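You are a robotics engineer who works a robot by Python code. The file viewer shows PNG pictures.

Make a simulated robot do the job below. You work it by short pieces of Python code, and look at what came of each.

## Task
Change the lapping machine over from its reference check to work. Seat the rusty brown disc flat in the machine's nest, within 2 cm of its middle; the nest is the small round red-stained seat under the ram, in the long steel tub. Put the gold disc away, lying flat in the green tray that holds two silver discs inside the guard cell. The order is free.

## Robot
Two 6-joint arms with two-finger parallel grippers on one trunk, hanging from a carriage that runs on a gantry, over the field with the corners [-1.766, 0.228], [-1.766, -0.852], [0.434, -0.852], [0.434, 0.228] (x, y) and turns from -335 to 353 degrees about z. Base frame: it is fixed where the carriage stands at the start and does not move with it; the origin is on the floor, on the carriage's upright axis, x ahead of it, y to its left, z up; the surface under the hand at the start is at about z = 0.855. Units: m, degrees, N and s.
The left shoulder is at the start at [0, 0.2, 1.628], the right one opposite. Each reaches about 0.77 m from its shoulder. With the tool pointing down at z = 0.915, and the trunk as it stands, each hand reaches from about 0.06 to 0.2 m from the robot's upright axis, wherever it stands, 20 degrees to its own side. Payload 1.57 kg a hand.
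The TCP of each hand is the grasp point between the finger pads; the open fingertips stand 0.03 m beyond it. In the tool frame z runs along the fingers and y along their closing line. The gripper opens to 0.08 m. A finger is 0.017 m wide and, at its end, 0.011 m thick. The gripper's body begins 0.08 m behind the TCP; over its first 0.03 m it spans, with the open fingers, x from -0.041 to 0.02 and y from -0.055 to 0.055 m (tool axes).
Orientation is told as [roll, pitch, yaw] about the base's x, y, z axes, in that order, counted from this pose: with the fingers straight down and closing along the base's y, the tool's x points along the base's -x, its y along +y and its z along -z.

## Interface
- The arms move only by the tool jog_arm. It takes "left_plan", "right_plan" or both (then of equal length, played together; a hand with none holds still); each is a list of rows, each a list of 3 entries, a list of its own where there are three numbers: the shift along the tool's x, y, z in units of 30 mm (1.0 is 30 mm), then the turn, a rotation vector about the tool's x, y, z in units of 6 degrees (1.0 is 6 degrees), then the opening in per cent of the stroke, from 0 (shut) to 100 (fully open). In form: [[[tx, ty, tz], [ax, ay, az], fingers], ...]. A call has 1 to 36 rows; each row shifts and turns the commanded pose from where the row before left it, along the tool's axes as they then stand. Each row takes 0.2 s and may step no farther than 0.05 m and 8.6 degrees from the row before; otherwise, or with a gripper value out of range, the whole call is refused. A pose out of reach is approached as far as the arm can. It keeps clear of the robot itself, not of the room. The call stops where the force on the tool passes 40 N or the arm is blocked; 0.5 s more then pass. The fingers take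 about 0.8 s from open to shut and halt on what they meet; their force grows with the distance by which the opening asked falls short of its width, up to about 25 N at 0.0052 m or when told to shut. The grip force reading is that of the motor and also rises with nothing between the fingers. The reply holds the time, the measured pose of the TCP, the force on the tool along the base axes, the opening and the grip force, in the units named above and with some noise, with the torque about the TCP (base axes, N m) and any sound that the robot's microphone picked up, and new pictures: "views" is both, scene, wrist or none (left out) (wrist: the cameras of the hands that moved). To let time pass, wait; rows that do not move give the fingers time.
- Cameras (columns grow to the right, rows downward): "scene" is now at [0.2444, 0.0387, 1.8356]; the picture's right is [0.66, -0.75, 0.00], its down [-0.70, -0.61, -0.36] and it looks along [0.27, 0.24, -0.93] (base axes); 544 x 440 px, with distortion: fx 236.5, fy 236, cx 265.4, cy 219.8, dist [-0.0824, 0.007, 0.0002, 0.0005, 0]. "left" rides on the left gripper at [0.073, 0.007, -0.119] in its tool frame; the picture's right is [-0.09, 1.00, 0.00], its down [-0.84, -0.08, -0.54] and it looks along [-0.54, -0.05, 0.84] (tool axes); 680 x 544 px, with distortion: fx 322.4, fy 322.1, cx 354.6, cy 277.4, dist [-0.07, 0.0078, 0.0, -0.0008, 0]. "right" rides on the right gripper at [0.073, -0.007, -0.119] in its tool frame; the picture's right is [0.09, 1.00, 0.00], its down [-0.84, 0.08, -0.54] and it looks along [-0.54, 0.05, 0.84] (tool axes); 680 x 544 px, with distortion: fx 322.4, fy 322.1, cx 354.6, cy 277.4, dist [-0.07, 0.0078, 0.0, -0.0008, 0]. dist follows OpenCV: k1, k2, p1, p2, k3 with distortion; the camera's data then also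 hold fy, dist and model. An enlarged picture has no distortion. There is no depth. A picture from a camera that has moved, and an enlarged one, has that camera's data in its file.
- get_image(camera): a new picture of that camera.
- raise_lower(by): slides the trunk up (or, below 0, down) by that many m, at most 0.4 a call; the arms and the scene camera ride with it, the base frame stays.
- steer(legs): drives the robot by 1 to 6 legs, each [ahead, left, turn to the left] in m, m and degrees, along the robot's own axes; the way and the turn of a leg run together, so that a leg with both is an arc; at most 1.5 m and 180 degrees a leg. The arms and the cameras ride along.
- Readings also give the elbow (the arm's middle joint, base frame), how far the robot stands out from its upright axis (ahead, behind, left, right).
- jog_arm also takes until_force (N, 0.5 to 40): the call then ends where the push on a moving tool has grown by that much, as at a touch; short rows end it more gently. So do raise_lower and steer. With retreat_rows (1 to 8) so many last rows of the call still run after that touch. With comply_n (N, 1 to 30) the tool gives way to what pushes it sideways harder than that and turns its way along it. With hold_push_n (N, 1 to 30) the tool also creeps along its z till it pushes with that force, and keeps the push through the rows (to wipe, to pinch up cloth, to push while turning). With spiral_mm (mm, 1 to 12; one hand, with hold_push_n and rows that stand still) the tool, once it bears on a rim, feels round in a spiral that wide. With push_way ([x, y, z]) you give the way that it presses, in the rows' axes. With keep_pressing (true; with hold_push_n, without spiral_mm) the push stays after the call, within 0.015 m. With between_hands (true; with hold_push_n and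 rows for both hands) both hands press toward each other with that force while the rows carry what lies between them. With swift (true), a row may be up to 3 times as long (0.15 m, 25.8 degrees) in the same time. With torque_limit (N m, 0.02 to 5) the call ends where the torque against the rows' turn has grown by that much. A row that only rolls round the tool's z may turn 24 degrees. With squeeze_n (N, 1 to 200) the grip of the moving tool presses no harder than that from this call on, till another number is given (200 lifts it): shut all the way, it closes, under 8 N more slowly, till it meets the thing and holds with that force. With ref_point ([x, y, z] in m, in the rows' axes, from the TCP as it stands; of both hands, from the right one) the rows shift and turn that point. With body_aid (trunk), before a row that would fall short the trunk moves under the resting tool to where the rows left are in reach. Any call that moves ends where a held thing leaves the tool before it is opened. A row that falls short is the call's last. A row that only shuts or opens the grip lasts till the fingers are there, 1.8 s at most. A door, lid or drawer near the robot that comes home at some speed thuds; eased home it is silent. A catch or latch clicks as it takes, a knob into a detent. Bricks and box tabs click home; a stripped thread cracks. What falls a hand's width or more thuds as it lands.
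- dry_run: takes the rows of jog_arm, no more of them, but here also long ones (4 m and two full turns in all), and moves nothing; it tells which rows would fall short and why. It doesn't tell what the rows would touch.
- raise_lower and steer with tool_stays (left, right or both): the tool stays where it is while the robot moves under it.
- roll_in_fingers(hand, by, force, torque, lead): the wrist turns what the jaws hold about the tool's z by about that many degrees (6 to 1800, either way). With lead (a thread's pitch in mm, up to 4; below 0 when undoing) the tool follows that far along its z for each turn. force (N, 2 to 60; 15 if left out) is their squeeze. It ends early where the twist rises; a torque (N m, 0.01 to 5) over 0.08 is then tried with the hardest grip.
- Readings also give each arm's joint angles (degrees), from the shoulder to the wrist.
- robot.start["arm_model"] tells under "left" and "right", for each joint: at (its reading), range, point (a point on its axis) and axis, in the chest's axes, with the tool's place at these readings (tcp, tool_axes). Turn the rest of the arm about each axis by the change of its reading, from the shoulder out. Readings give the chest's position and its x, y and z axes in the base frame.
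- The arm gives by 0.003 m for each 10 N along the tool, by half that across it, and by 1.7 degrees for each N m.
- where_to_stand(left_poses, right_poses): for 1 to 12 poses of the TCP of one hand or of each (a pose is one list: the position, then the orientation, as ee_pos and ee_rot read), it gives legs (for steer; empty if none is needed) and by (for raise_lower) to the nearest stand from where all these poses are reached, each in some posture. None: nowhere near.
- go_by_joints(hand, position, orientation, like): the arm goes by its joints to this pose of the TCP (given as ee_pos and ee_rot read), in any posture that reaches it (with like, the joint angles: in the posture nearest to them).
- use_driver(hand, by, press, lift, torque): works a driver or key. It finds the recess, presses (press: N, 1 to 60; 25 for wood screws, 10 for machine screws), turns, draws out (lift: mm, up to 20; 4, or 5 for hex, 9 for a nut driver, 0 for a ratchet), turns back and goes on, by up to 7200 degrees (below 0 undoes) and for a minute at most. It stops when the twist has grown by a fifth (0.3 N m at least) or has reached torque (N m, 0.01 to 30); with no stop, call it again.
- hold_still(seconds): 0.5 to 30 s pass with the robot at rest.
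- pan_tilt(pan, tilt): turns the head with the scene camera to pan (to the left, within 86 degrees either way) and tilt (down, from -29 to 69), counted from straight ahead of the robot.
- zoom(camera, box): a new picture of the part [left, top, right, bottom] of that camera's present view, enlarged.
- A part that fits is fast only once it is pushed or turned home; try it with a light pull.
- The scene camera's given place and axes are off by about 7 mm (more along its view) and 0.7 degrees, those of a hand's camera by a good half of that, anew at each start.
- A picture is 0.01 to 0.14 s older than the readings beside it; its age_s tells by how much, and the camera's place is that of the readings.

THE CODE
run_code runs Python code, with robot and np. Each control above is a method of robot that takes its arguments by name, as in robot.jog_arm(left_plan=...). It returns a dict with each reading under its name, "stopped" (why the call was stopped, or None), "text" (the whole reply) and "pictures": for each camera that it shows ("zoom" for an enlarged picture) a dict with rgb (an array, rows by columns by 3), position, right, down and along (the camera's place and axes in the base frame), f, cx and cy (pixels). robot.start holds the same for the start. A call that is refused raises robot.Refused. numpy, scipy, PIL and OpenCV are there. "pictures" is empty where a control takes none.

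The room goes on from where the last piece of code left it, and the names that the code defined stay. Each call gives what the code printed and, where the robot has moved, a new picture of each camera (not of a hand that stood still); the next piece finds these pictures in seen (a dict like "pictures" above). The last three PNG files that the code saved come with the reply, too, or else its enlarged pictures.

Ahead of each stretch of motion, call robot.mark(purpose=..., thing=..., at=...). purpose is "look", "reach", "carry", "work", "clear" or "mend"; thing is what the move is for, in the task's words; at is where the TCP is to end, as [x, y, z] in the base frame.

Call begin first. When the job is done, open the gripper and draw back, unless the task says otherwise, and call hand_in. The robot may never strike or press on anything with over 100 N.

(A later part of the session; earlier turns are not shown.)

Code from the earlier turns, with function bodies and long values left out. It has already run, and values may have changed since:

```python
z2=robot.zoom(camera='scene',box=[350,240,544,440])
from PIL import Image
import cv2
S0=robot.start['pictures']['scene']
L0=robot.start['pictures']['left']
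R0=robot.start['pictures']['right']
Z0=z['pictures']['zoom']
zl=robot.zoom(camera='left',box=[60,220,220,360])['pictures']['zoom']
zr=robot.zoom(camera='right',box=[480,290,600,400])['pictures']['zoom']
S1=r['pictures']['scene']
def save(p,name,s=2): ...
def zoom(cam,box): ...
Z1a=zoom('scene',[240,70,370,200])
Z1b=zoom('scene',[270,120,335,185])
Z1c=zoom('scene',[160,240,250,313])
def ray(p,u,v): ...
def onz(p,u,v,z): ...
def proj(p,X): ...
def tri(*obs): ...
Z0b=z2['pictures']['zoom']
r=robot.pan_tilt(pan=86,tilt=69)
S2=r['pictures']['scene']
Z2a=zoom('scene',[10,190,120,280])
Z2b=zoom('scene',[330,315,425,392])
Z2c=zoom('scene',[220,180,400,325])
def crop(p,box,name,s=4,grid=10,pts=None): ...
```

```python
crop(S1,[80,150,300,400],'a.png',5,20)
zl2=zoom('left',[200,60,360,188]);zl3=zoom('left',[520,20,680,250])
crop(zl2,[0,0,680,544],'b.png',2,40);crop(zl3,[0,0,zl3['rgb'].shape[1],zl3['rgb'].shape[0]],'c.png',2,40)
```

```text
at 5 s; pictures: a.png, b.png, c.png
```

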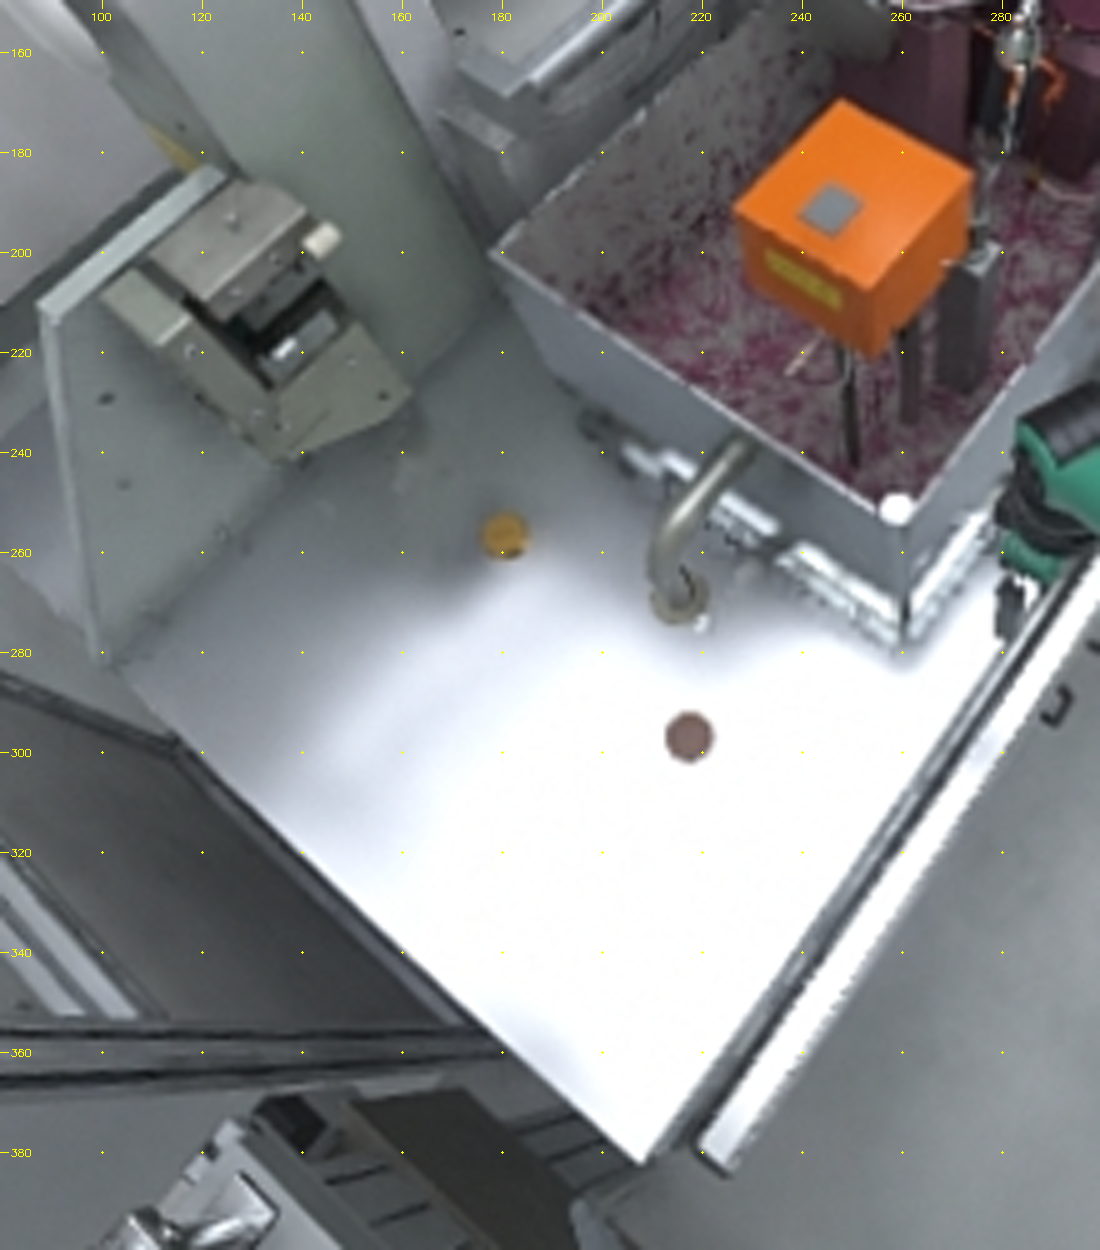

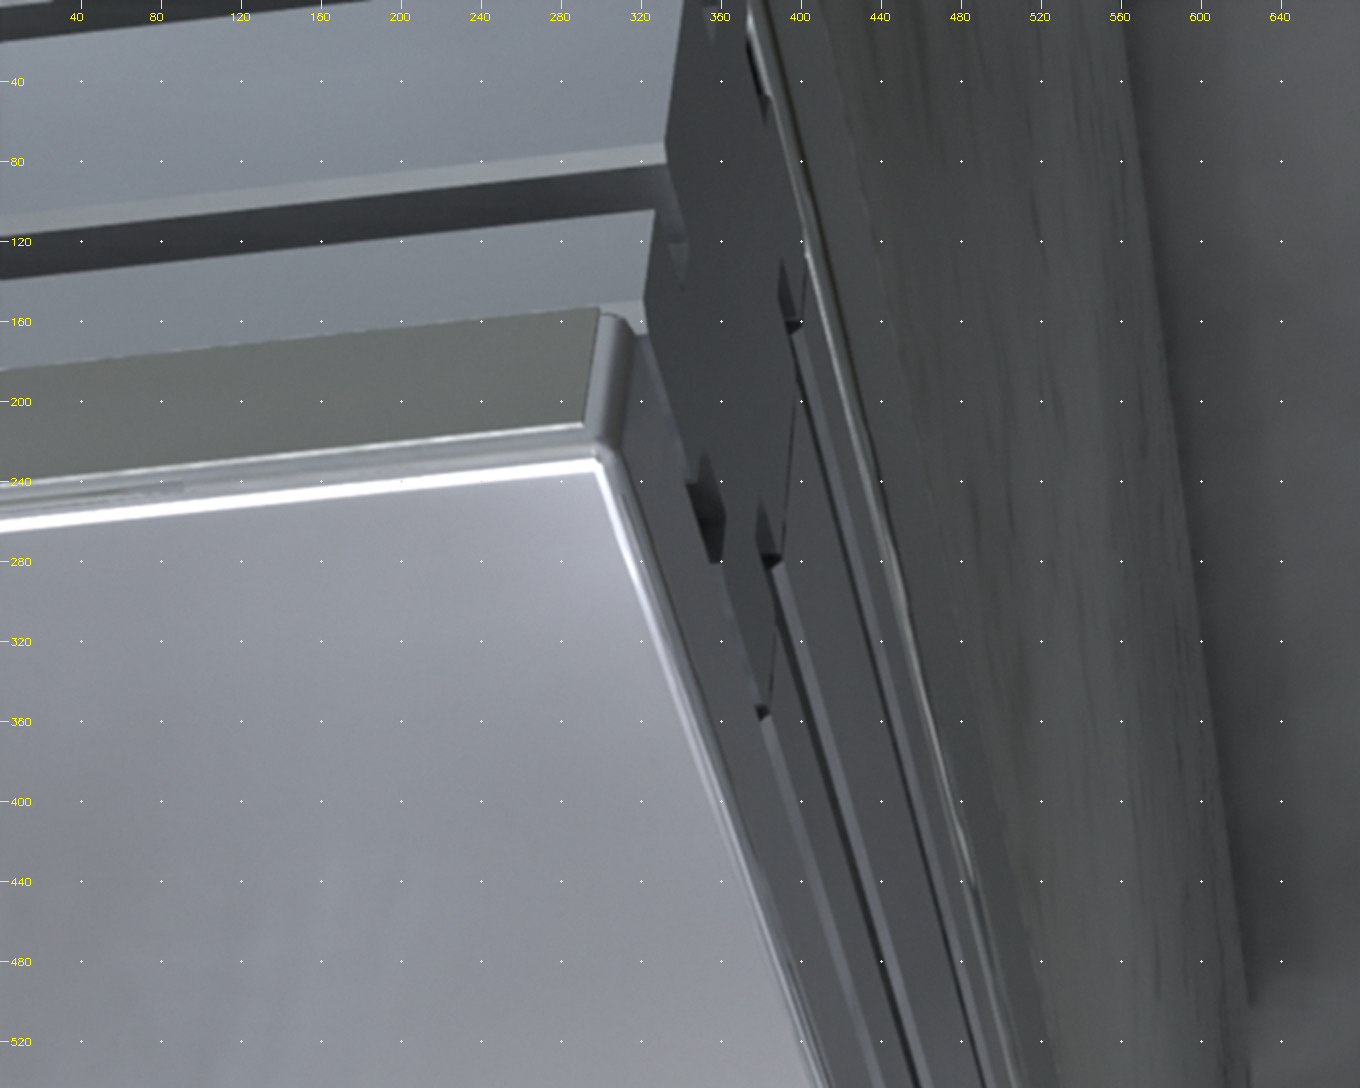

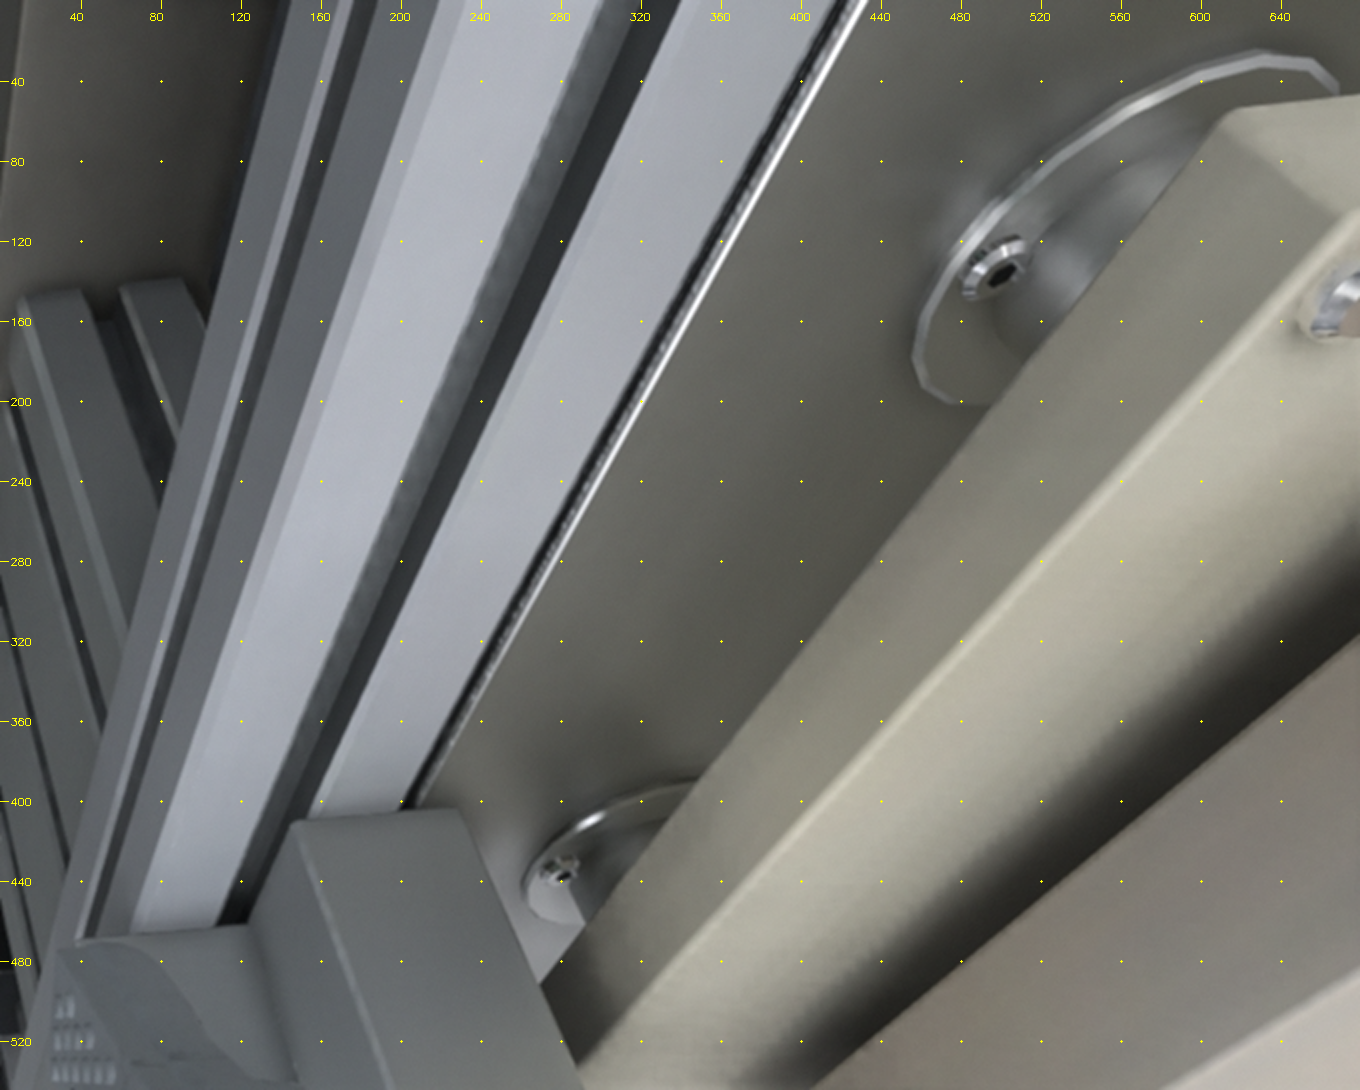

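```python
from scipy.spatial.transform import Rotation as Rot
from scipy.optimize import least_squares
for p in [S0,S1,S2,Z0,Z0b,Z1a,Z1b,Z1c,Z2a,Z2b,Z2c]: p['cam']='scene'
for p in [L0,zl,zl2,zl3]: p['cam']='left'
for p in [R0,zr]: p['cam']='right'
def zoom(cam,box):
    p=robot.zoom(camera=cam,box=[int(b) for b in box])['pictures']['zoom'];p['cam']=cam;return p
CAL={'scene':np.zeros(6),'left':np.zeros(6),'right':np.zeros(6)}
def cor(p,cal=None):
    c=(cal or CAL)[p['cam']]
    R=np.stack([p['right'],p['down'],p['along']],1)
    R2=R@Rot.from_rotvec(c[3:]).as_matrix()
    q=dict(p);q['position']=p['position']+R@c[:3];q['right'],q['down'],q['along']=R2.T
    return q
def h(x,y): return (x/2-.25,y/2-.25)
F={
'brown':[(Z0,176,294),(Z1c,*h(705,677)),(Z2b,*h(174,395)),(zl,215,190),(zr,358,301)],
'gold':[(Z0,330.5,144),(Z1c,*h(269,202)),(Z2b,*h(851,456)),(zl,527,441)],
'flange':[(Z0,287.5,287.5),(Z1c,*h(686,347)),(Z2b,*h(441,641)),(zl,186,289)],
'corner':[(S0,258.4,275.3),(S1,207.7,382.3),(Z2c,*h(433,640)),(zl2,299,232)],
'or1':[(Z0b,394,182.5),(Z1a,*h(163,691))],
'or2':[(Z0b,364,255.5),(Z1a,*h(333,785))],
'or3':[(Z0b,310,122),(Z1a,*h(31,831))],
'sq':[(Z0b,321.5,172.3),(Z1a,*h(153,831))],
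'tubpost':[(Z0b,157.5,181),(S1,258.8,251.3)],
'tubc':[(Z0b,254,5),(S1,178,201),(S2,479.5,413.7)],
'nest':[(Z0b,503.5,348.5),(Z1b,*h(476,430))],
'knob':[(Z0b,497.5,312),(Z1b,*h(286,479))],
'tubetop':[(Z0b,458,305),(Z1b,*h(297,595))],
}
def BA(F,extra=None,verbose=True):
    names=list(F);X0=np.array([tri(*[(cor(p),u,v) for p,u,v in F[n]])[0] for n in names])
    def unpack(x): return {'scene':x[:6],'left':x[6:12],'right':x[12:18]},dict(zip(names,x[18:].reshape(-1,3)))
    sig=np.array([.005,.005,.008]+[np.radians(.6)]*3)
    def res(x):
        cal,P=unpack(x);r=[x[:6]/sig,x[6:12]/sig/.55,x[12:18]/sig/.55]
        for n in names:
            for p,u,v in F[n]:
                r.append((proj(cor(p,cal),P[n])[0]-[u,v])/np.hypot(.5,p['f']*.001))
        if extra: r.append(np.array(extra(P,cal)))
        return np.concatenate(r)
    s=least_squares(res,np.r_[CAL['scene'],CAL['left'],CAL['right'],X0.ravel()],x_scale=.01,loss='soft_l1')
    cal,P=unpack(s.x);sd=np.sqrt(np.diag(np.linalg.inv(s.jac.T@s.jac)))
    if verbose:
        for k in cal: print(k,cal[k][:3],np.degrees(cal[k][3:]))
        for i,n in enumerate(names): print(n,P[n],'sd',sd[18+3*i:21+3*i],[round(float(np.linalg.norm(proj(cor(p,cal),P[n])[0]-[u,v])),1) for p,u,v in F[n]])
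    return cal,P
ex=lambda P,cal:[(P['corner'][2]-.855)/.003,(P['brown'][2]-P['corner'][2]-.014)/.001,(P['gold'][2]-P['corner'][2]-.014)/.001,(P['or1'][2]-P['or2'][2])/.001,(P['or1'][2]-P['or3'][2])/.001]
CAL,P=BA(F,ex)
```

```text
scene [ 0.0038  0.0042 -0.0041] [ 0.1953  0.5632 -0.2923]
left [-0.004   0.0011  0.0006] [-0.0011 -0.0323 -0.1074]
right [-0.001   0.0029  0.0002] [-0.2132 -0.0886  0.1414]
brown [ 0.5013 -0.1182  0.8667] sd [0.0021 0.0015 0.0028] [0.4, 0.5, 0.2, 0.2, 0.2]
gold [ 0.7488 -0.1558  0.8669] sd [0.0039 0.0027 0.0031] [0.9, 0.3, 0.5, 0.1]
flange [ 0.588  -0.2056  0.8539] sd [0.0029 0.0022 0.0032] [1.0, 0.5, 0.7, 0.2]
corner [0.3376 0.1374 0.8528] sd [0.0015 0.0019 0.0029] [0.3, 0.3, 0.5, 0.1]
or1 [ 0.5962 -0.4802  1.2324] sd [0.0062 0.0069 0.0096] [0.3, 0.8]
or2 [ 0.4869 -0.4796  1.2324] sd [0.0048 0.0069 0.0096] [0.2, 0.3]
or3 [ 0.5948 -0.3656  1.2322] sd [0.006  0.0053 0.0097] [0.5, 0.9]
sq [ 0.5434 -0.4013  1.2336] sd [0.0064 0.0073 0.0118] [0.2, 0.3]
tubpost [ 0.4235 -0.3036  1.0931] sd [0.006  0.0098 0.0229] [0.3, 0.4]
tubc [ 0.8041 -0.2905  1.0973] sd [0.0169 0.0095 0.0212] [0.5, 0.5, 0.4]
nest [ 0.5774 -0.8275  1.062 ] sd [0.0119 0.0255 0.0239] [0.5, 1.5]
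knob [ 0.509  -0.5629  1.2884] sd [0.0058 0.0094 0.0101] [0.1, 0.2]
tubetop [ 0.4975 -0.5531  1.2636] sd [0.0058 0.0099 0.011 ] [0.4, 1.1]
at 5 s; pictures: none, as the robot has not moved
```

```python
def on(p,u,v,ax,val):
    o,d=ray(cor(p),u,v);return o+d*(val-o[ax])/d[ax]
def T(*obs): return tri(*[(cor(p),u,v) for p,u,v in obs])
N=P['nest']
for n,uv in dict(l=(392,430),r=(560,430),t=(476,373),b=(476,490),il=(406,430),ir=(546,430)).items(): 
    X=on(Z1b,*h(*uv),2,N[2]);print(n,X,np.linalg.norm(X-N))
print('ram pad top c',on(Z1b,*h(521,172),0,N[0]),on(Z1b,*h(521,172),1,N[1]))
print('ram pad bot c',on(Z1b,*h(519,188),1,N[1]))
print('ram body corner',[on(Z1b,*h(566,141),1,N[1]+d) for d in(.02,.025,.03)])
print('ram body top corner',[on(Z1a,*h(600,40),1,N[1]+d) for d in(.025,)])
print('fitting',on(Z1b,*h(690,48),1,N[1]),on(Z1a,*h(640,102),1,N[1]))
print('curtain near bottom',T((Z0b,403,369),(Z1b,*h(636,790))), T((Z0b,530,436),(Z1b,*h(718,480))))
print('tub wall',[on(Z1a,*h(*uv),2,1.093) for uv in[(510,880),(852,428),(660,347)]])
for x in(.43,.45,.47): print('far curtain',[on(Z1a,*h(*uv),0,x) for uv in[(748,512),(815,322)]], 'near',[on(Z1a,*h(*uv),0,x) for uv in[(556,757),(604,572),(627,548)]])
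print('disc dia',np.linalg.norm(on(Z1c,*h(647,677),2,.867)-on(Z1c,*h(763,677),2,.867)),np.linalg.norm(on(Z1c,*h(217,205),2,.867)-on(Z1c,*h(322,199),2,.867)))
print('green',[on(Z2a,*h(*uv),2,z) for uv in[(165,480),(560,465)] for z in(.9,.95,1.)])
print('cell bracket',T((Z2c,*h(546,404)),(zl3,30,472)))
```

```text
l [ 0.6028 -0.8106  1.062 ] 0.030489829530873373
r [ 0.5544 -0.8453  1.062 ] 0.029135723590875944
t [ 0.5933 -0.8525  1.062 ] 0.029597603962103394
b [ 0.5635 -0.8029  1.062 ] 0.028339438879660495
il [ 0.5988 -0.8135  1.062 ] 0.025531416040572723
ir [ 0.5584 -0.8425  1.062 ] 0.024170057153702188
ram pad top c [ 0.5774 -0.8258  1.1742] [ 0.5782 -0.8275  1.1726]
ram pad bot c [ 0.5779 -0.8275  1.1665]
ram body corner [array([ 0.5561, -0.8075,  1.2079]), array([ 0.554 , -0.8025,  1.2121]), array([ 0.5519, -0.7975,  1.2164])]
ram body top corner [array([ 0.5544, -0.8025,  1.4415])]
fitting [ 0.5306 -0.8275  1.2401] [ 0.5365 -0.8275  1.406 ]
curtain near bottom (array([ 0.4467, -0.7029,  1.079 ]), [0.0004, 0.0004]) (array([ 0.442 , -0.6892,  1.2259]), [0.0001, 0.0001])
tub wall [array([ 0.4151, -0.5771,  1.093 ]), array([ 0.4159, -1.0824,  1.093 ]), array([ 0.5773, -1.0822,  1.093 ])]
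far curtain [array([ 0.43  , -0.9133,  1.1277]), array([ 0.43  , -0.9115,  1.2739])] near [array([ 0.43  , -0.6472,  1.1295]), array([ 0.43  , -0.6459,  1.2804]), array([ 0.43  , -0.673 ,  1.2764])]
far curtain [array([ 0.45  , -1.0009,  1.0542]), array([ 0.45  , -0.9989,  1.2154])] near [array([ 0.45  , -0.7077,  1.0563]), array([ 0.45  , -0.7062,  1.2226]), array([ 0.45  , -0.7361,  1.2182])]
far curtain [array([ 0.47  , -1.0885,  0.9808]), array([ 0.47  , -1.0863,  1.1569])] near [array([ 0.47  , -0.7681,  0.983 ]), array([ 0.47  , -0.7665,  1.1647]), array([ 0.47  , -0.7991,  1.1599])]
disc dia 0.03996985038447087 0.038997305905757625
green [array([-0.8459,  0.3981,  0.9   ]), array([-0.7898,  0.3797,  0.95  ]), array([-0.7336,  0.3613,  1.    ]), array([-0.6476,  0.3927,  0.9   ]), array([-0.602 ,  0.3746,  0.95  ]), array([-0.5564,  0.3565,  1.    ])]
cell bracket (array([0.4327, 0.2825, 0.8859]), [0.0069, 0.0069])
at 5 s; pictures: none, as the robot has not moved
```

```python
AM=robot.start['arm_model']
R_DOWN=np.diag([-1.,1,-1])
def Rof(rpy): return Rot.from_euler('xyz',rpy,degrees=True).as_matrix()@R_DOWN
def rpyof(R): return Rot.from_matrix(R@R_DOWN).as_euler('xyz',degrees=True)
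print(Rof([0,-28.5,0]))
def fk(hand,q):
    m=AM[hand];R=np.eye(3);t=np.zeros(3);pts=[]
    for i in range(7):
        p=np.array(m['point'][i]);a=np.array(m['axis'][i]);pts.append(R@p+t)
        if np.linalg.norm(a)<.5: continue
        Ri=Rot.from_rotvec(a/np.linalg.norm(a)*np.radians(q[i]-m['at'][i])).as_matrix()
        t=R@(p-Ri@p)+t;R=R@Ri
    return R@np.array(m['tcp'])+t,R@np.array(m['tool_axes']).T,np.array(pts)
def ik(hand,pos,R,base,q0=None):
    x,y,hd,zc=base;Rb=Rot.from_euler('z',hd,degrees=True).as_matrix();tb=np.array([x,y,zc])
    pl=Rb.T@(np.array(pos)-tb);Rl=Rb.T@R;idx=[0,1,3,4,5,6];rg=np.array(AM[hand]['range'])[idx]
    q0=np.array(q0 if q0 is not None else [0,10,0,60,0,-30,0],float)
    def f(v):
        q=np.zeros(7);q[idx]=v;p,Rr,_=fk(hand,q);return np.r_[p-pl,.2*Rot.from_matrix(Rr@Rl.T).as_rotvec()]
    s=least_squares(f,np.clip(q0[idx],rg[:,0]+.01,rg[:,1]-.01),bounds=(rg[:,0],rg[:,1]))
    q=np.zeros(7);q[idx]=s.x
    return q.round(1),round(float(np.linalg.norm(s.fun)),4),fk(hand,q)[2]@Rb.T+tb
print(fk('left',AM['left']['at'])[1])
print('cell post foot',on(S2,322,272,2,0))
print('pipe joint',T((Z0,428,345),(Z1c,*h(800,27))),'pipe bend ring',T((Z1c,*h(650,285)),(Z2b,*h(538,697))))
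print('rod top',T((Z2c,*h(888,115)),(S0,251.5,163),(S1,46,417)),'rod base',T((Z2c,*h(680,352)),(S0,257,211)))
print('P15',T((Z2c,*h(374,104)),(S0,188.5,214)))
pts=proj(cor(Z0b),[R0['position'],[.3259,-.355+.045,.97],[.3259+.041,-.355,1.08],[.3259+.041,-.355,1.11]]);print(pts)
crop(Z0b,[80,190,280,380],'a.png',5,20,pts)
g=zoom('scene',[240,230,305,290]);save(g,'b.png')
f1=zoom('right',[200,190,520,446]);crop(f1,[0,0,680,544],'c.png',2,40,proj(cor(f1),[[.3259+a,-.355+b,1.0001-c] for a in(-.0085,.0085) for b in(-.04,.04) for c in(0,.03)]))
```

```text
[[-0.8788  0.      0.4772]
 [ 0.      1.      0.    ]
 [-0.4772  0.     -0.8788]]
[[-0.8776 -0.0002  0.4794]
 [-0.0001  1.      0.0002]
 [-0.4794  0.0001 -0.8776]]
cell post foot [0.6868 0.3106 0.    ]
pipe joint (array([ 0.5702, -0.2845,  1.0193]), [0.0002, 0.0002]) pipe bend ring (array([ 0.5867, -0.2036,  0.9295]), [0.0005, 0.0005])
rod top (array([0.5184, 0.3177, 1.2746]), [0.001, 0.0006, 0.0012]) rod base (array([0.5375, 0.3243, 0.8827]), [0.0025, 0.0025])
P15 (array([0.3158, 0.4676, 1.0226]), [0.0011, 0.0011])
[[140.9063 314.601 ]
 [ 99.3222 219.8421]
 [163.9234 233.7677]
 [174.4212 238.6516]]
at 5 s; pictures: a.png, b.png, c.png
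```

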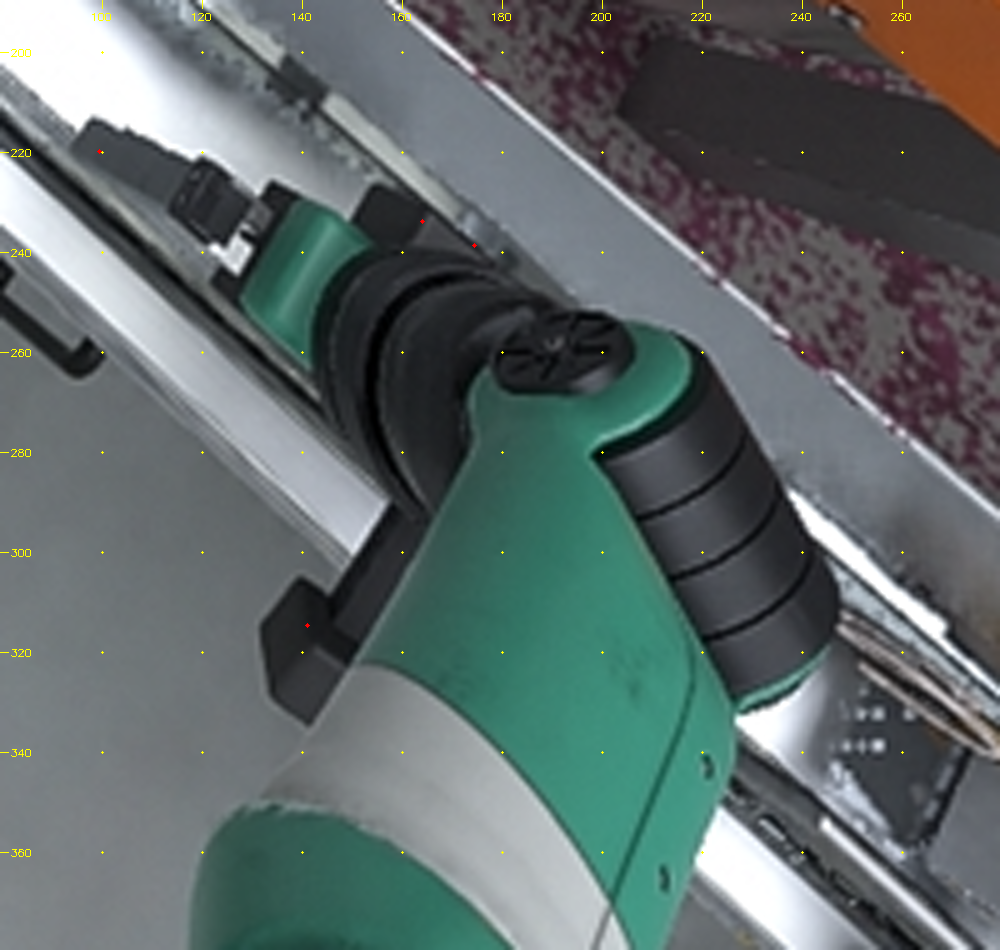

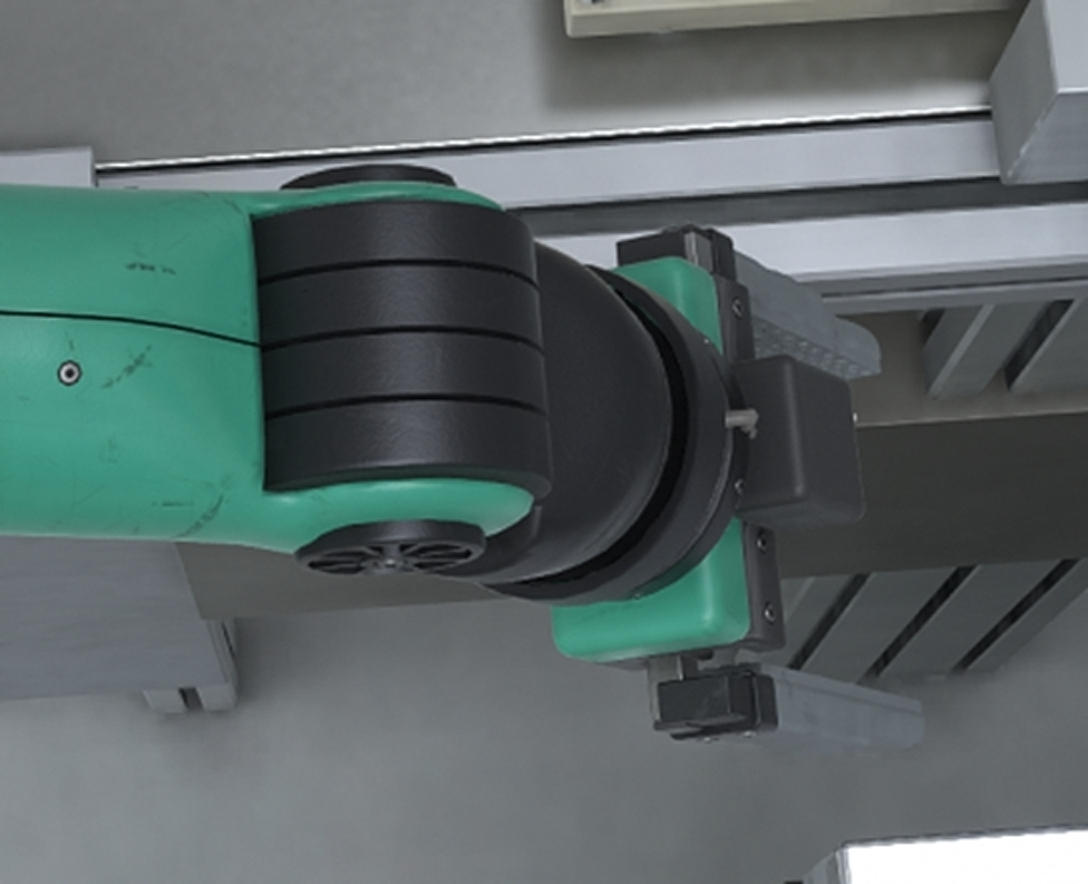

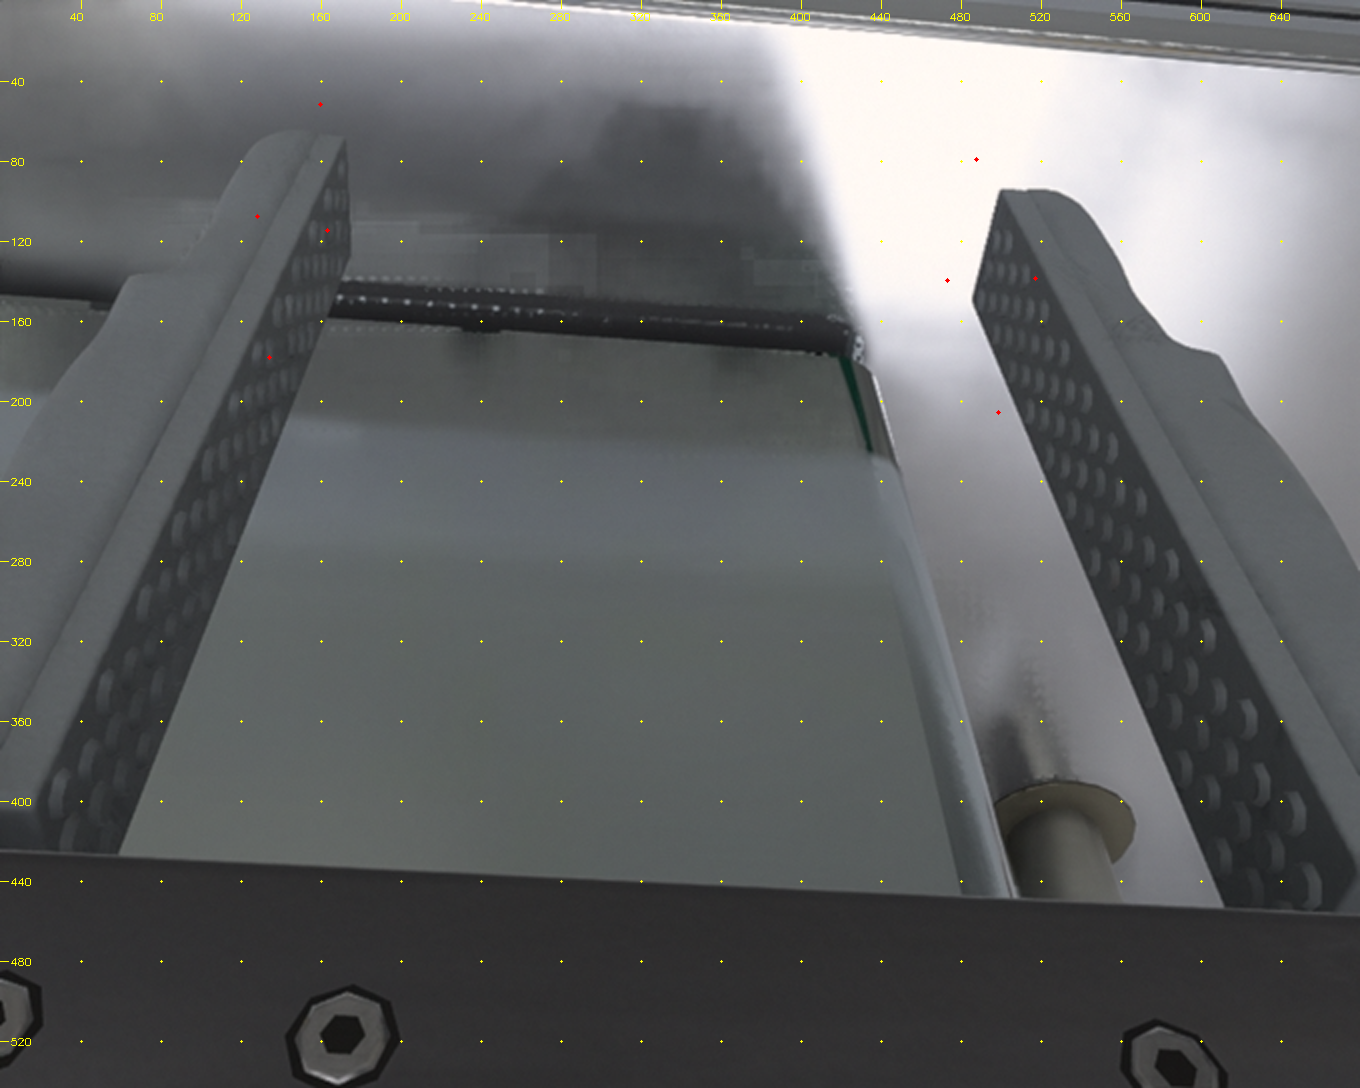

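```python
f2=zoom('left',[200,190,520,446]);crop(f2,[120,20,580,200],'a.png',3,20);crop(f1,[120,20,580,200],'b.png',3,20)
```

```text
at 5 s; pictures: a.png, b.png
```

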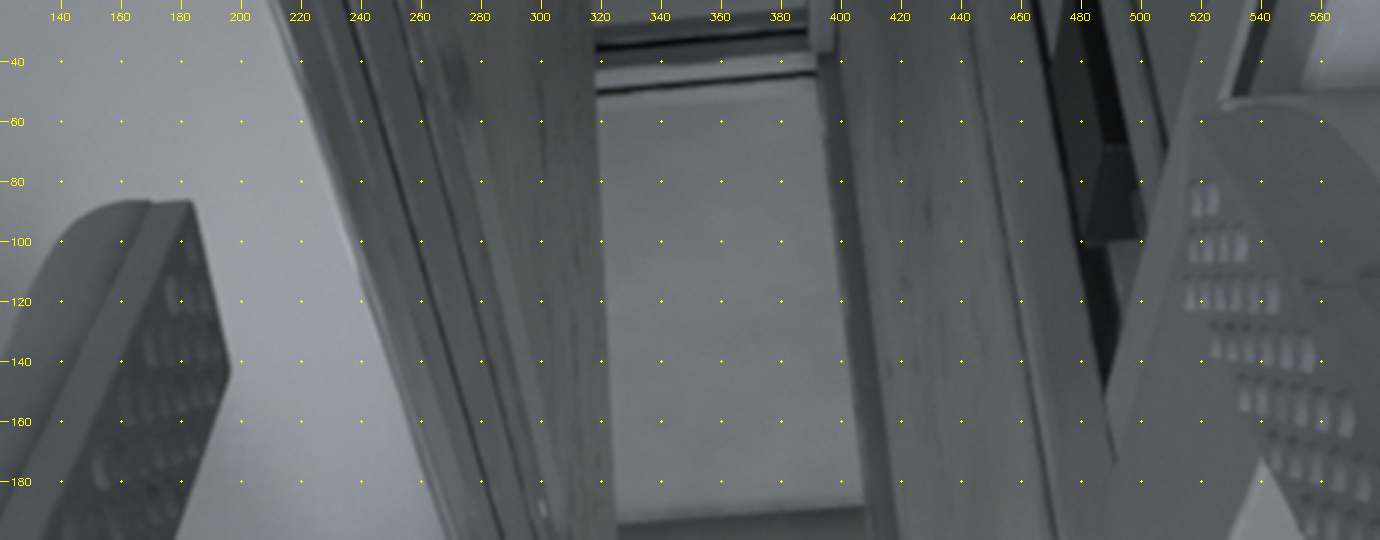

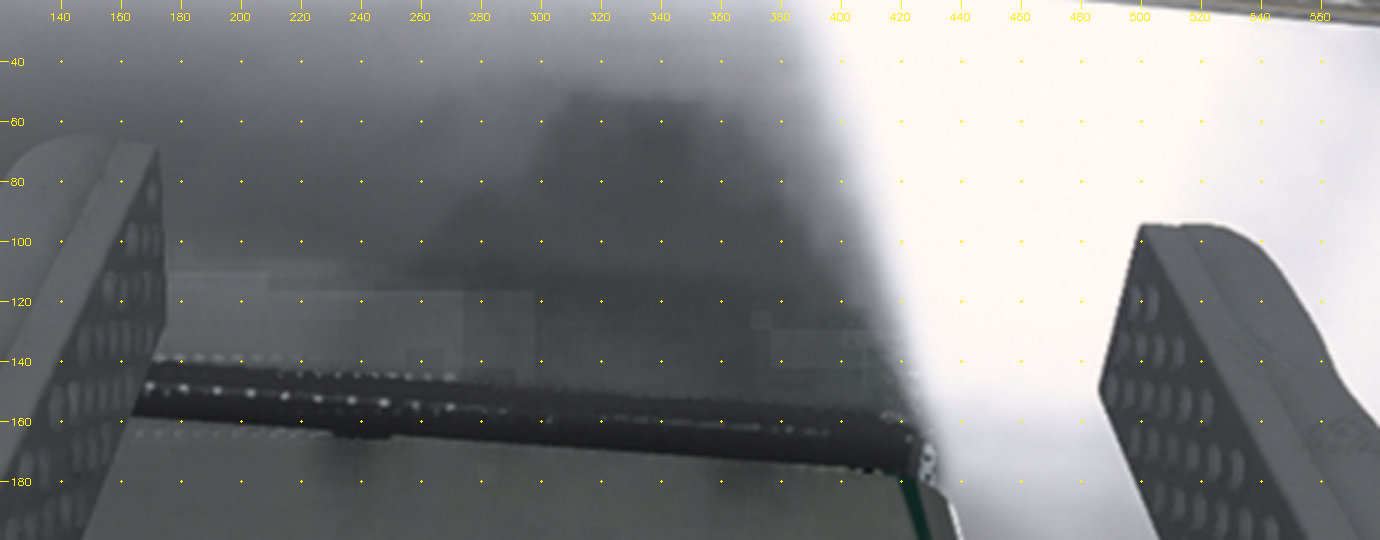

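```python
st=robot.start
def pose(r,hand): return np.array(r[hand+'_ee_pos']),Rof(r[hand+'_ee_rot'])
TIPS=[(f1,'right',[.0085,-.04,.03],(173,68)),(f1,'right',[-.0085,-.04,.03],(175.5,128)),(f1,'right',[.0085,.04,.03],(499.5,94)),(f1,'right',[-.0085,.04,.03],(485,150.5)),
(f2,'left',[.0085,-.04,.03],(183.5,86)),(f2,'left',[-.0085,-.04,.03],(197.5,143.5)),(f2,'left',[.0085,.04,.03],(515,57))]
def extips(cal):
    r=[]
    for p,hd,x,uv in TIPS:
        t,R=pose(st,hd);r+=list((proj(cor(p,cal),t+R@x)[0]-uv)/2.)
    return r
F['tubc'].append((L0,125,470))
CAL,P=BA(F,lambda P,cal:ex(P,cal)+extips(cal)+[(P['tubc'][2]-P['tubpost'][2])/.004])
print(np.array(extips(CAL))*2)
print('rail',T((Z0b,340.5,412),(Z1a,*h(683,852))),T((Z0b,359,428),(Z1a,*h(702,825))))
print('device',T((S0,440,208),(S1,144,197),(S2,509,383.5)),T((S0,384.5,205),(S1,136,242),(S2,455,331)))
def Rt(tilt,yaw): return Rof([0,-tilt,yaw])
for dz in(0,-.14):
  base=(.26,0,-45,1.628+dz)
  for up in([.22,.2] if dz==0 else [0,.06,.08,.12]):
    R=Rt(38,-40);p=P['gold']-R[:,2]*.027+[0,0,up];a=ik('left',p,R,base)
    R=Rt(40,3);p=P['brown']-R[:,2]*.027+[0,0,up];b=ik('right',p,R,base)
    print(dz,up,a[:2],b[:2],a[2][3],b[2][3])
crop(L0,[0,380,200,544],'a.png',5,20,proj(cor(L0),[P['tubc'],P['tubc']-[.1,0,0],P['tubc']-[.2,0,0]]))
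```

```text
scene [ 0.0032  0.0033 -0.0026] [ 0.1268  0.7021 -0.1075]
left [-0.0054  0.0015  0.0015] [-0.1768 -0.0784  0.3548]
right [-0.0045 -0.0011 -0.0009] [-0.4618  0.052   0.3712]
brown [ 0.5011 -0.1195  0.8656] sd [0.0011 0.0011 0.0016] [0.4, 0.2, 0.4, 0.1, 0.4]
gold [ 0.7481 -0.158   0.8665] sd [0.0021 0.002  0.0021] [0.9, 0.1, 0.8, 0.4]
flange [ 0.5876 -0.2074  0.8524] sd [0.0017 0.0016 0.0022] [1.0, 0.8, 0.7, 0.5]
corner [0.339  0.1366 0.8524] sd [0.001  0.0006 0.0018] [0.4, 0.2, 0.7, 0.2]
or1 [ 0.595  -0.4818  1.2313] sd [0.0053 0.0064 0.0086] [0.3, 0.8]
or2 [ 0.4858 -0.4808  1.2313] sd [0.004  0.0064 0.0086] [0.2, 0.3]
or3 [ 0.5941 -0.3671  1.2311] sd [0.0052 0.005  0.0087] [0.5, 1.0]
sq [ 0.5431 -0.4034  1.2314] sd [0.0057 0.0069 0.0109] [0.2, 0.3]
tubpost [ 0.4226 -0.3038  1.0933] sd [0.0019 0.0025 0.0047] [0.3, 0.5]
tubc [ 0.8068 -0.2932  1.0934] sd [0.003  0.0027 0.0025] [0.2, 0.9, 0.8, 13.6]
nest [ 0.5701 -0.8177  1.0721] sd [0.0098 0.0224 0.0211] [0.3, 1.0]
knob [ 0.5066 -0.5622  1.2895] sd [0.0048 0.0088 0.009 ] [0.1, 0.3]
tubetop [ 0.4952 -0.5525  1.2647] sd [0.0049 0.0094 0.0101] [0.4, 1.2]
[ 0.2973 -1.2986  0.4655  0.6372 -0.462  -1.4196 -0.8889  1.1369  0.1923
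  0.35    0.4911  2.9961 -0.9257 -1.567 ]
rail (array([ 0.3578, -0.7863,  0.9306]), [0.0006, 0.0006]) (array([ 0.3577, -0.817 ,  0.9311]), [0.0003, 0.0003])
device (array([ 0.889 , -0.2185,  1.1356]), [0.0028, 0.0022, 0.0009]) (array([ 0.9013, -0.084 ,  0.9527]), [0.0049, 0.0046, 0.0003])
0 0.22 (array([  3.8,   7. ,   0. ,  79.8,  -1. , -48.8,   1.5]), 0.0) (array([-48.4,  -8.6,   0. ,  95.8,  -0.4, -47.2,   0.6]), 0.0) [0.4539 0.095  1.3315] [ 0.1066 -0.1418  1.3235]
0 0.2 (array([  3.8,   8. ,   0. ,  73.5,  -1. , -43.6,   1.7]), 0.0) (array([-48.4,  -7.7,   0. ,  90. ,  -0.4, -42.3,   0.6]), 0.0) [0.4579 0.0915 1.3328] [ 0.1113 -0.1415  1.3234]
-0.14 0 (array([  3.8,  14.9,   0. ,  47.3,  -1.7, -24.3,   2.5]), 0.0) (array([-48.4,  -2.7,   0. ,  69. ,  -0.6, -26.3,   0.9]), 0.0) [0.4843 0.0685 1.204 ] [ 0.138  -0.14    1.1839]
-0.14 0.06 (array([  3.8,   8. ,   0. ,  73.5,  -1. , -43.6,   1.7]), 0.0) (array([-48.4,  -7.7,   0. ,  90. ,  -0.4, -42.3,   0.6]), 0.0) [0.4579 0.0915 1.1928] [ 0.1113 -0.1415  1.1834]
-0.14 0.08 (array([  3.8,   7. ,   0. ,  79.8,  -1. , -48.8,   1.5]), 0.0) (array([-48.4,  -8.6,   0. ,  95.8,  -0.4, -47.2,   0.6]), 0.0) [0.4539 0.095  1.1915] [ 0.1066 -0.1418  1.1835]
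-0.14 0.12 (array([  3.9,   5.2,   0. ,  89.7,  -0.8, -55. ,   1.4]), 0.0079) (array([-48.4,  -9.9,   0. , 105.8,  -0.3, -55. ,   0.5]), 0.0035) [0.4469 0.1011 1.1894] [ 0.0997 -0.1422  1.1839]
at 5 s; pictures: a.png
```

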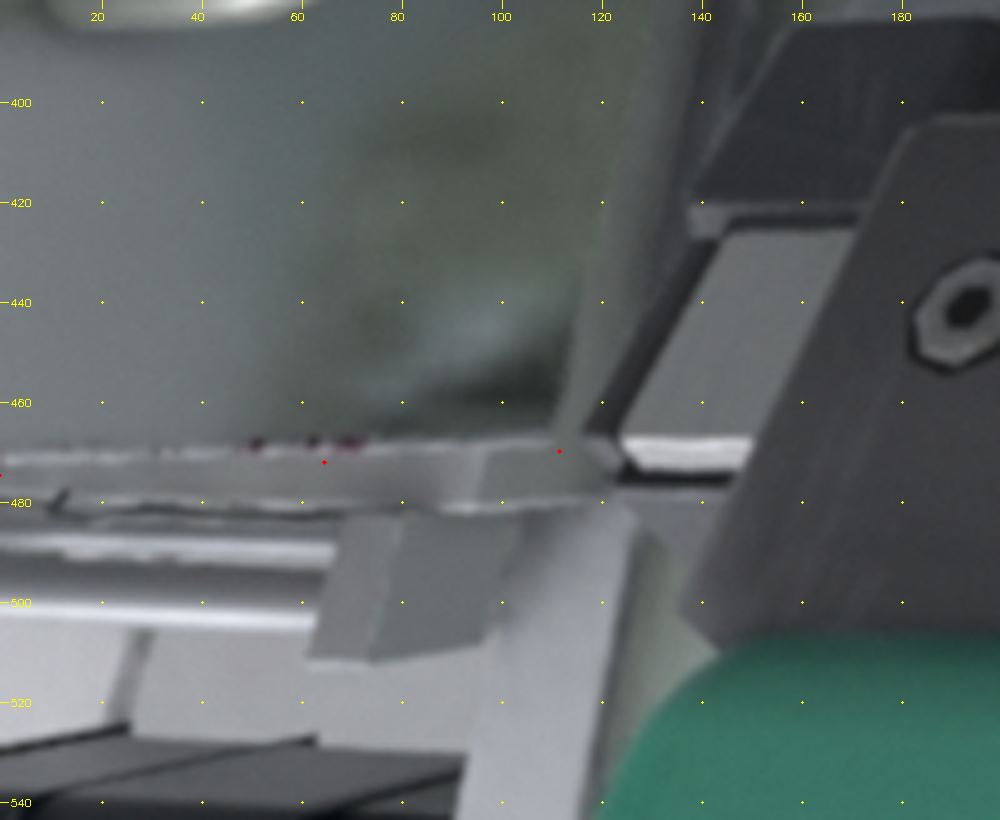

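```python
F['tubc'][-1]=(L0,110,466.5)
def brief(r):
    for k in ['time_s','stopped','robot x, y, heading','chest position']+[s+'_'+n for s in('left','right') for n in('ee_pos','ee_rot','force','grip_width','finger_force','joint angles')]:
        if k in r: print(k,r[k])
    known=set(robot.start)
    for l in r['text'].split('\n'):
        if l.split(':')[0] not in known: print('>>',l)
robot.mark(purpose='reach',thing='the gold disc and the rusty brown disc',at=[0.628,-0.086,1.0])
r=robot.pan_tilt(pan=-10,tilt=66)
S3=r['pictures']['scene'];S3['cam']='scene'
u,v=proj(cor(S3),P['nest'])[0];print(u,v)
Z3=zoom('scene',[u-45,v-45,u+55,v+36])
r=robot.steer(legs=[[0.246,0.102,-45]]);brief(r);cur=r
S4=r['pictures']['scene'];S4['cam']='scene';save(S4,'a.png');save(Z3,'b.png')
```

```text
448.5574152142027 196.25017833561168
time_s 9.4
stopped None
robot x, y, heading [0.264, -0.0008, -44.3]
chest position [0.2628, -0.0004, 1.6288]
left_ee_pos [0.6314, -0.0812, 1.0]
left_ee_rot [0.0, -28.6, -44.4]
left_force [0.5, -0.4, -0.3]
left_grip_width 0.0801
left_finger_force 0.1
left_joint angles [0.0, -4.1, 0.0, 70.2, 0.0, -37.4, 0.0]
right_ee_pos [0.2481, -0.4805, 0.9999]
right_ee_rot [0.0, 0.1, -44.4]
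right_force [-0.6, -0.2, -0.6]
right_grip_width 0.0799
right_finger_force 0.0
right_joint angles [25.3, 31.5, 0.0, 23.5, 0.0, -55.0, -25.3]
at 9 s; pictures: scene, right, left, a.png, b.png
```

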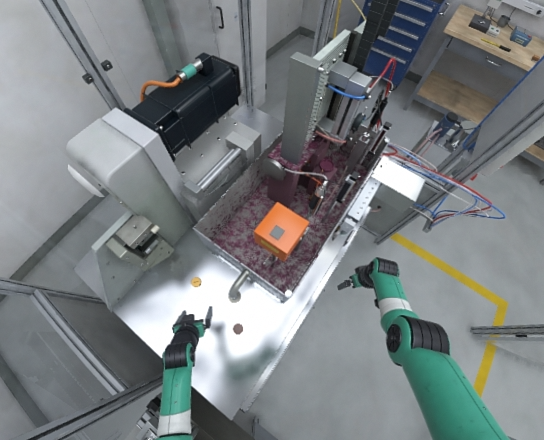

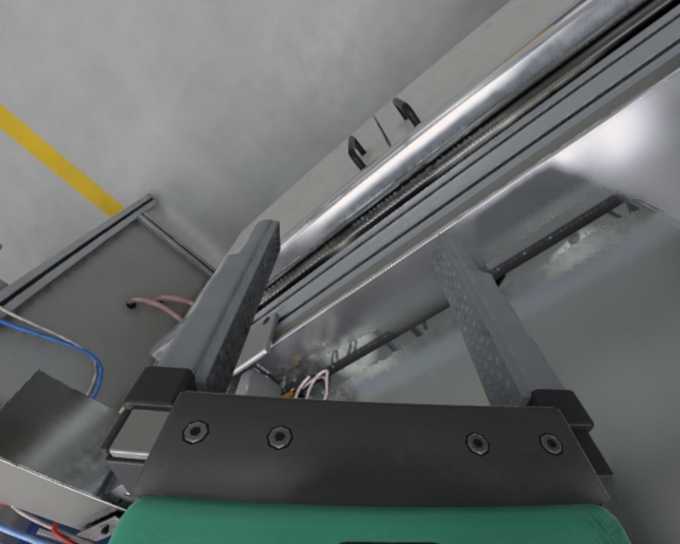

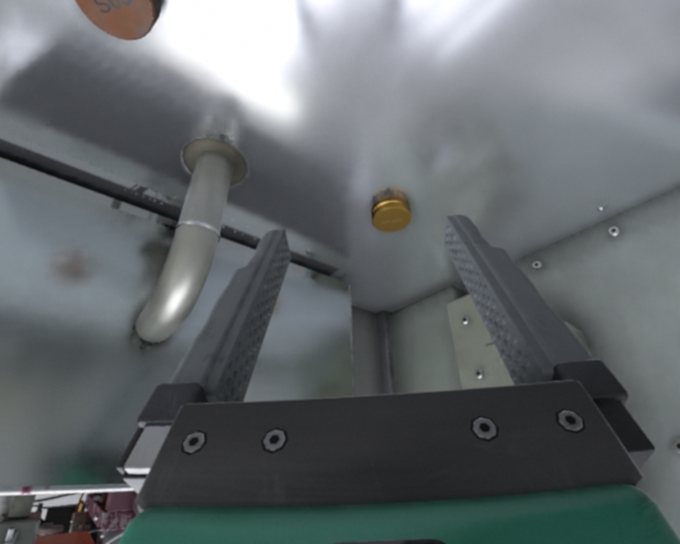

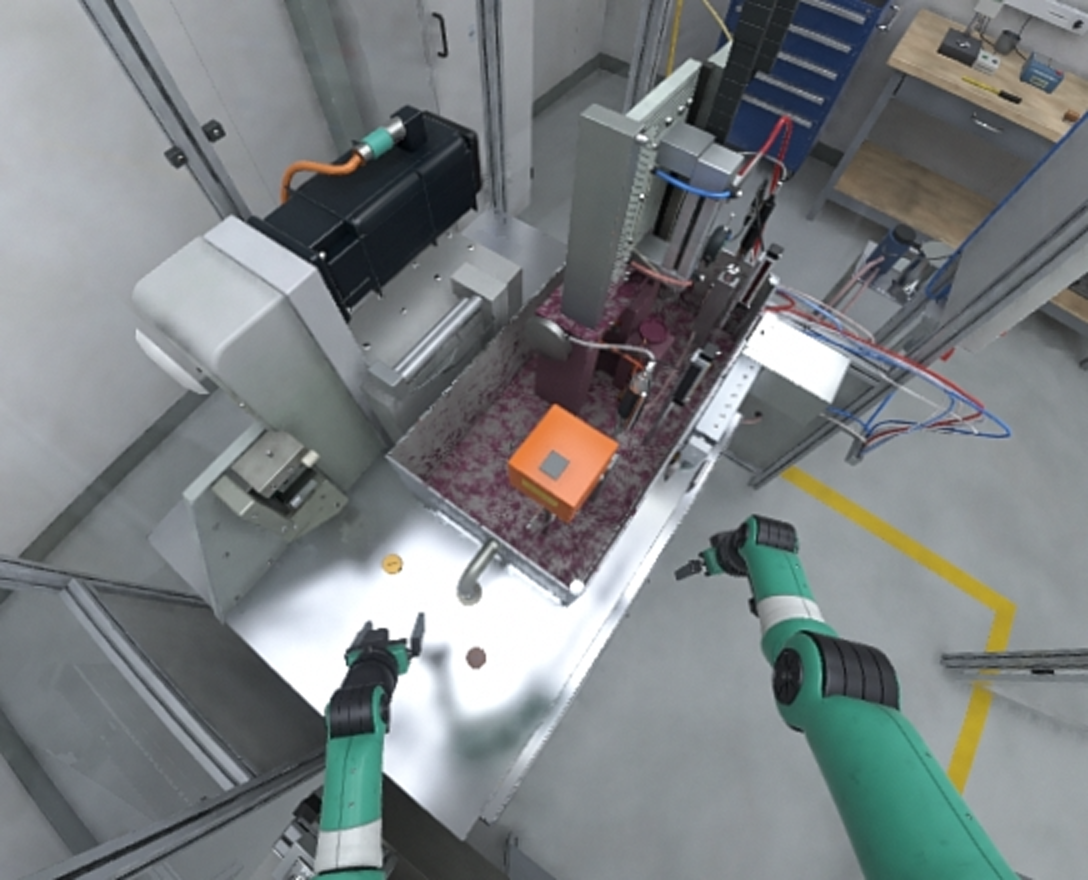

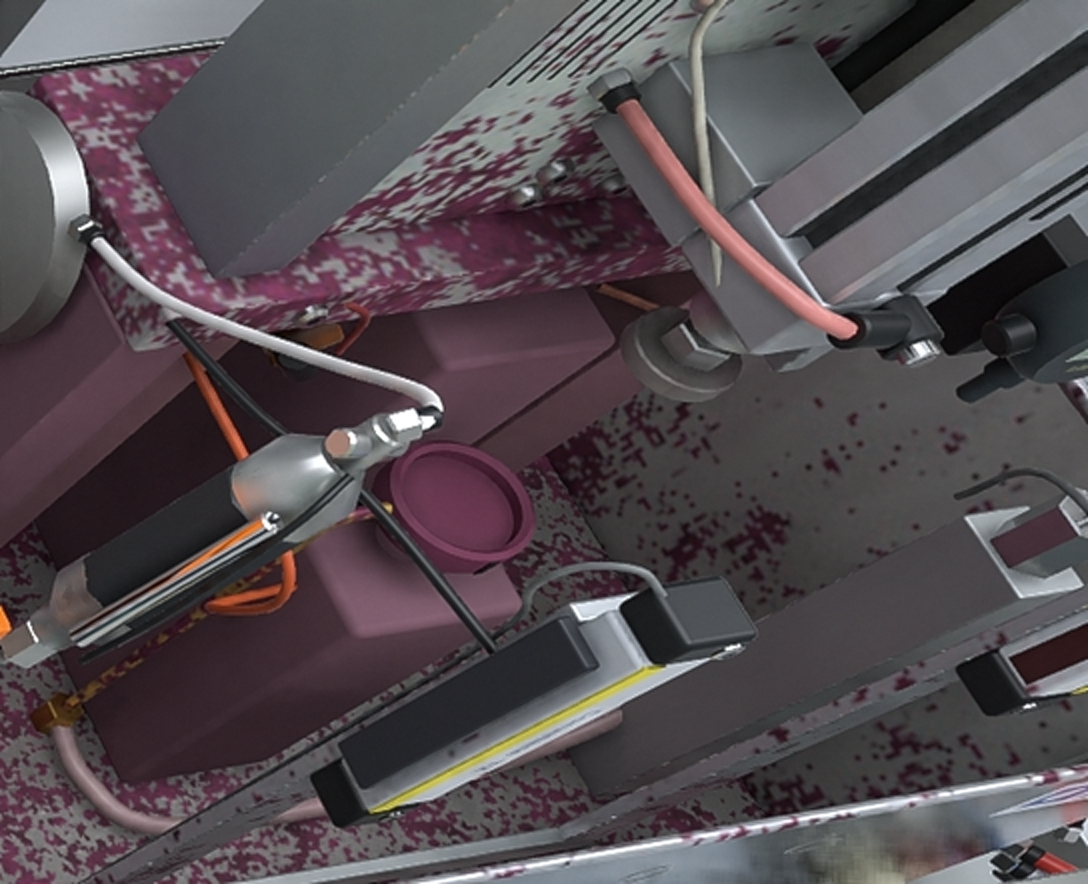

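```python
def zat(cam,pic,X,w):
    u,v=proj(cor(pic),X)[0];H,W=pic['rgb'].shape[:2];hh=w*H/W
    x0=np.clip(u-w/2,0,W-w);y0=np.clip(v-hh/2,0,H-hh)
    return zoom(cam,[x0,y0,x0+w,y0+hh])
def img(cam):
    p=robot.get_image(camera=cam)['pictures'][cam];p['cam']=cam;return p
L4=img('left')
Z4a=zoom('scene',[290,115,400,204]);Z4b=zoom('scene',[180,195,340,340]);zl4=zat('left',L4,P['gold'],110)
save(Z4a,'a.png');save(Z4b,'b.png');save(zl4,'c.png',1)
```

```text
at 9 s; pictures: a.png, b.png, c.png
```

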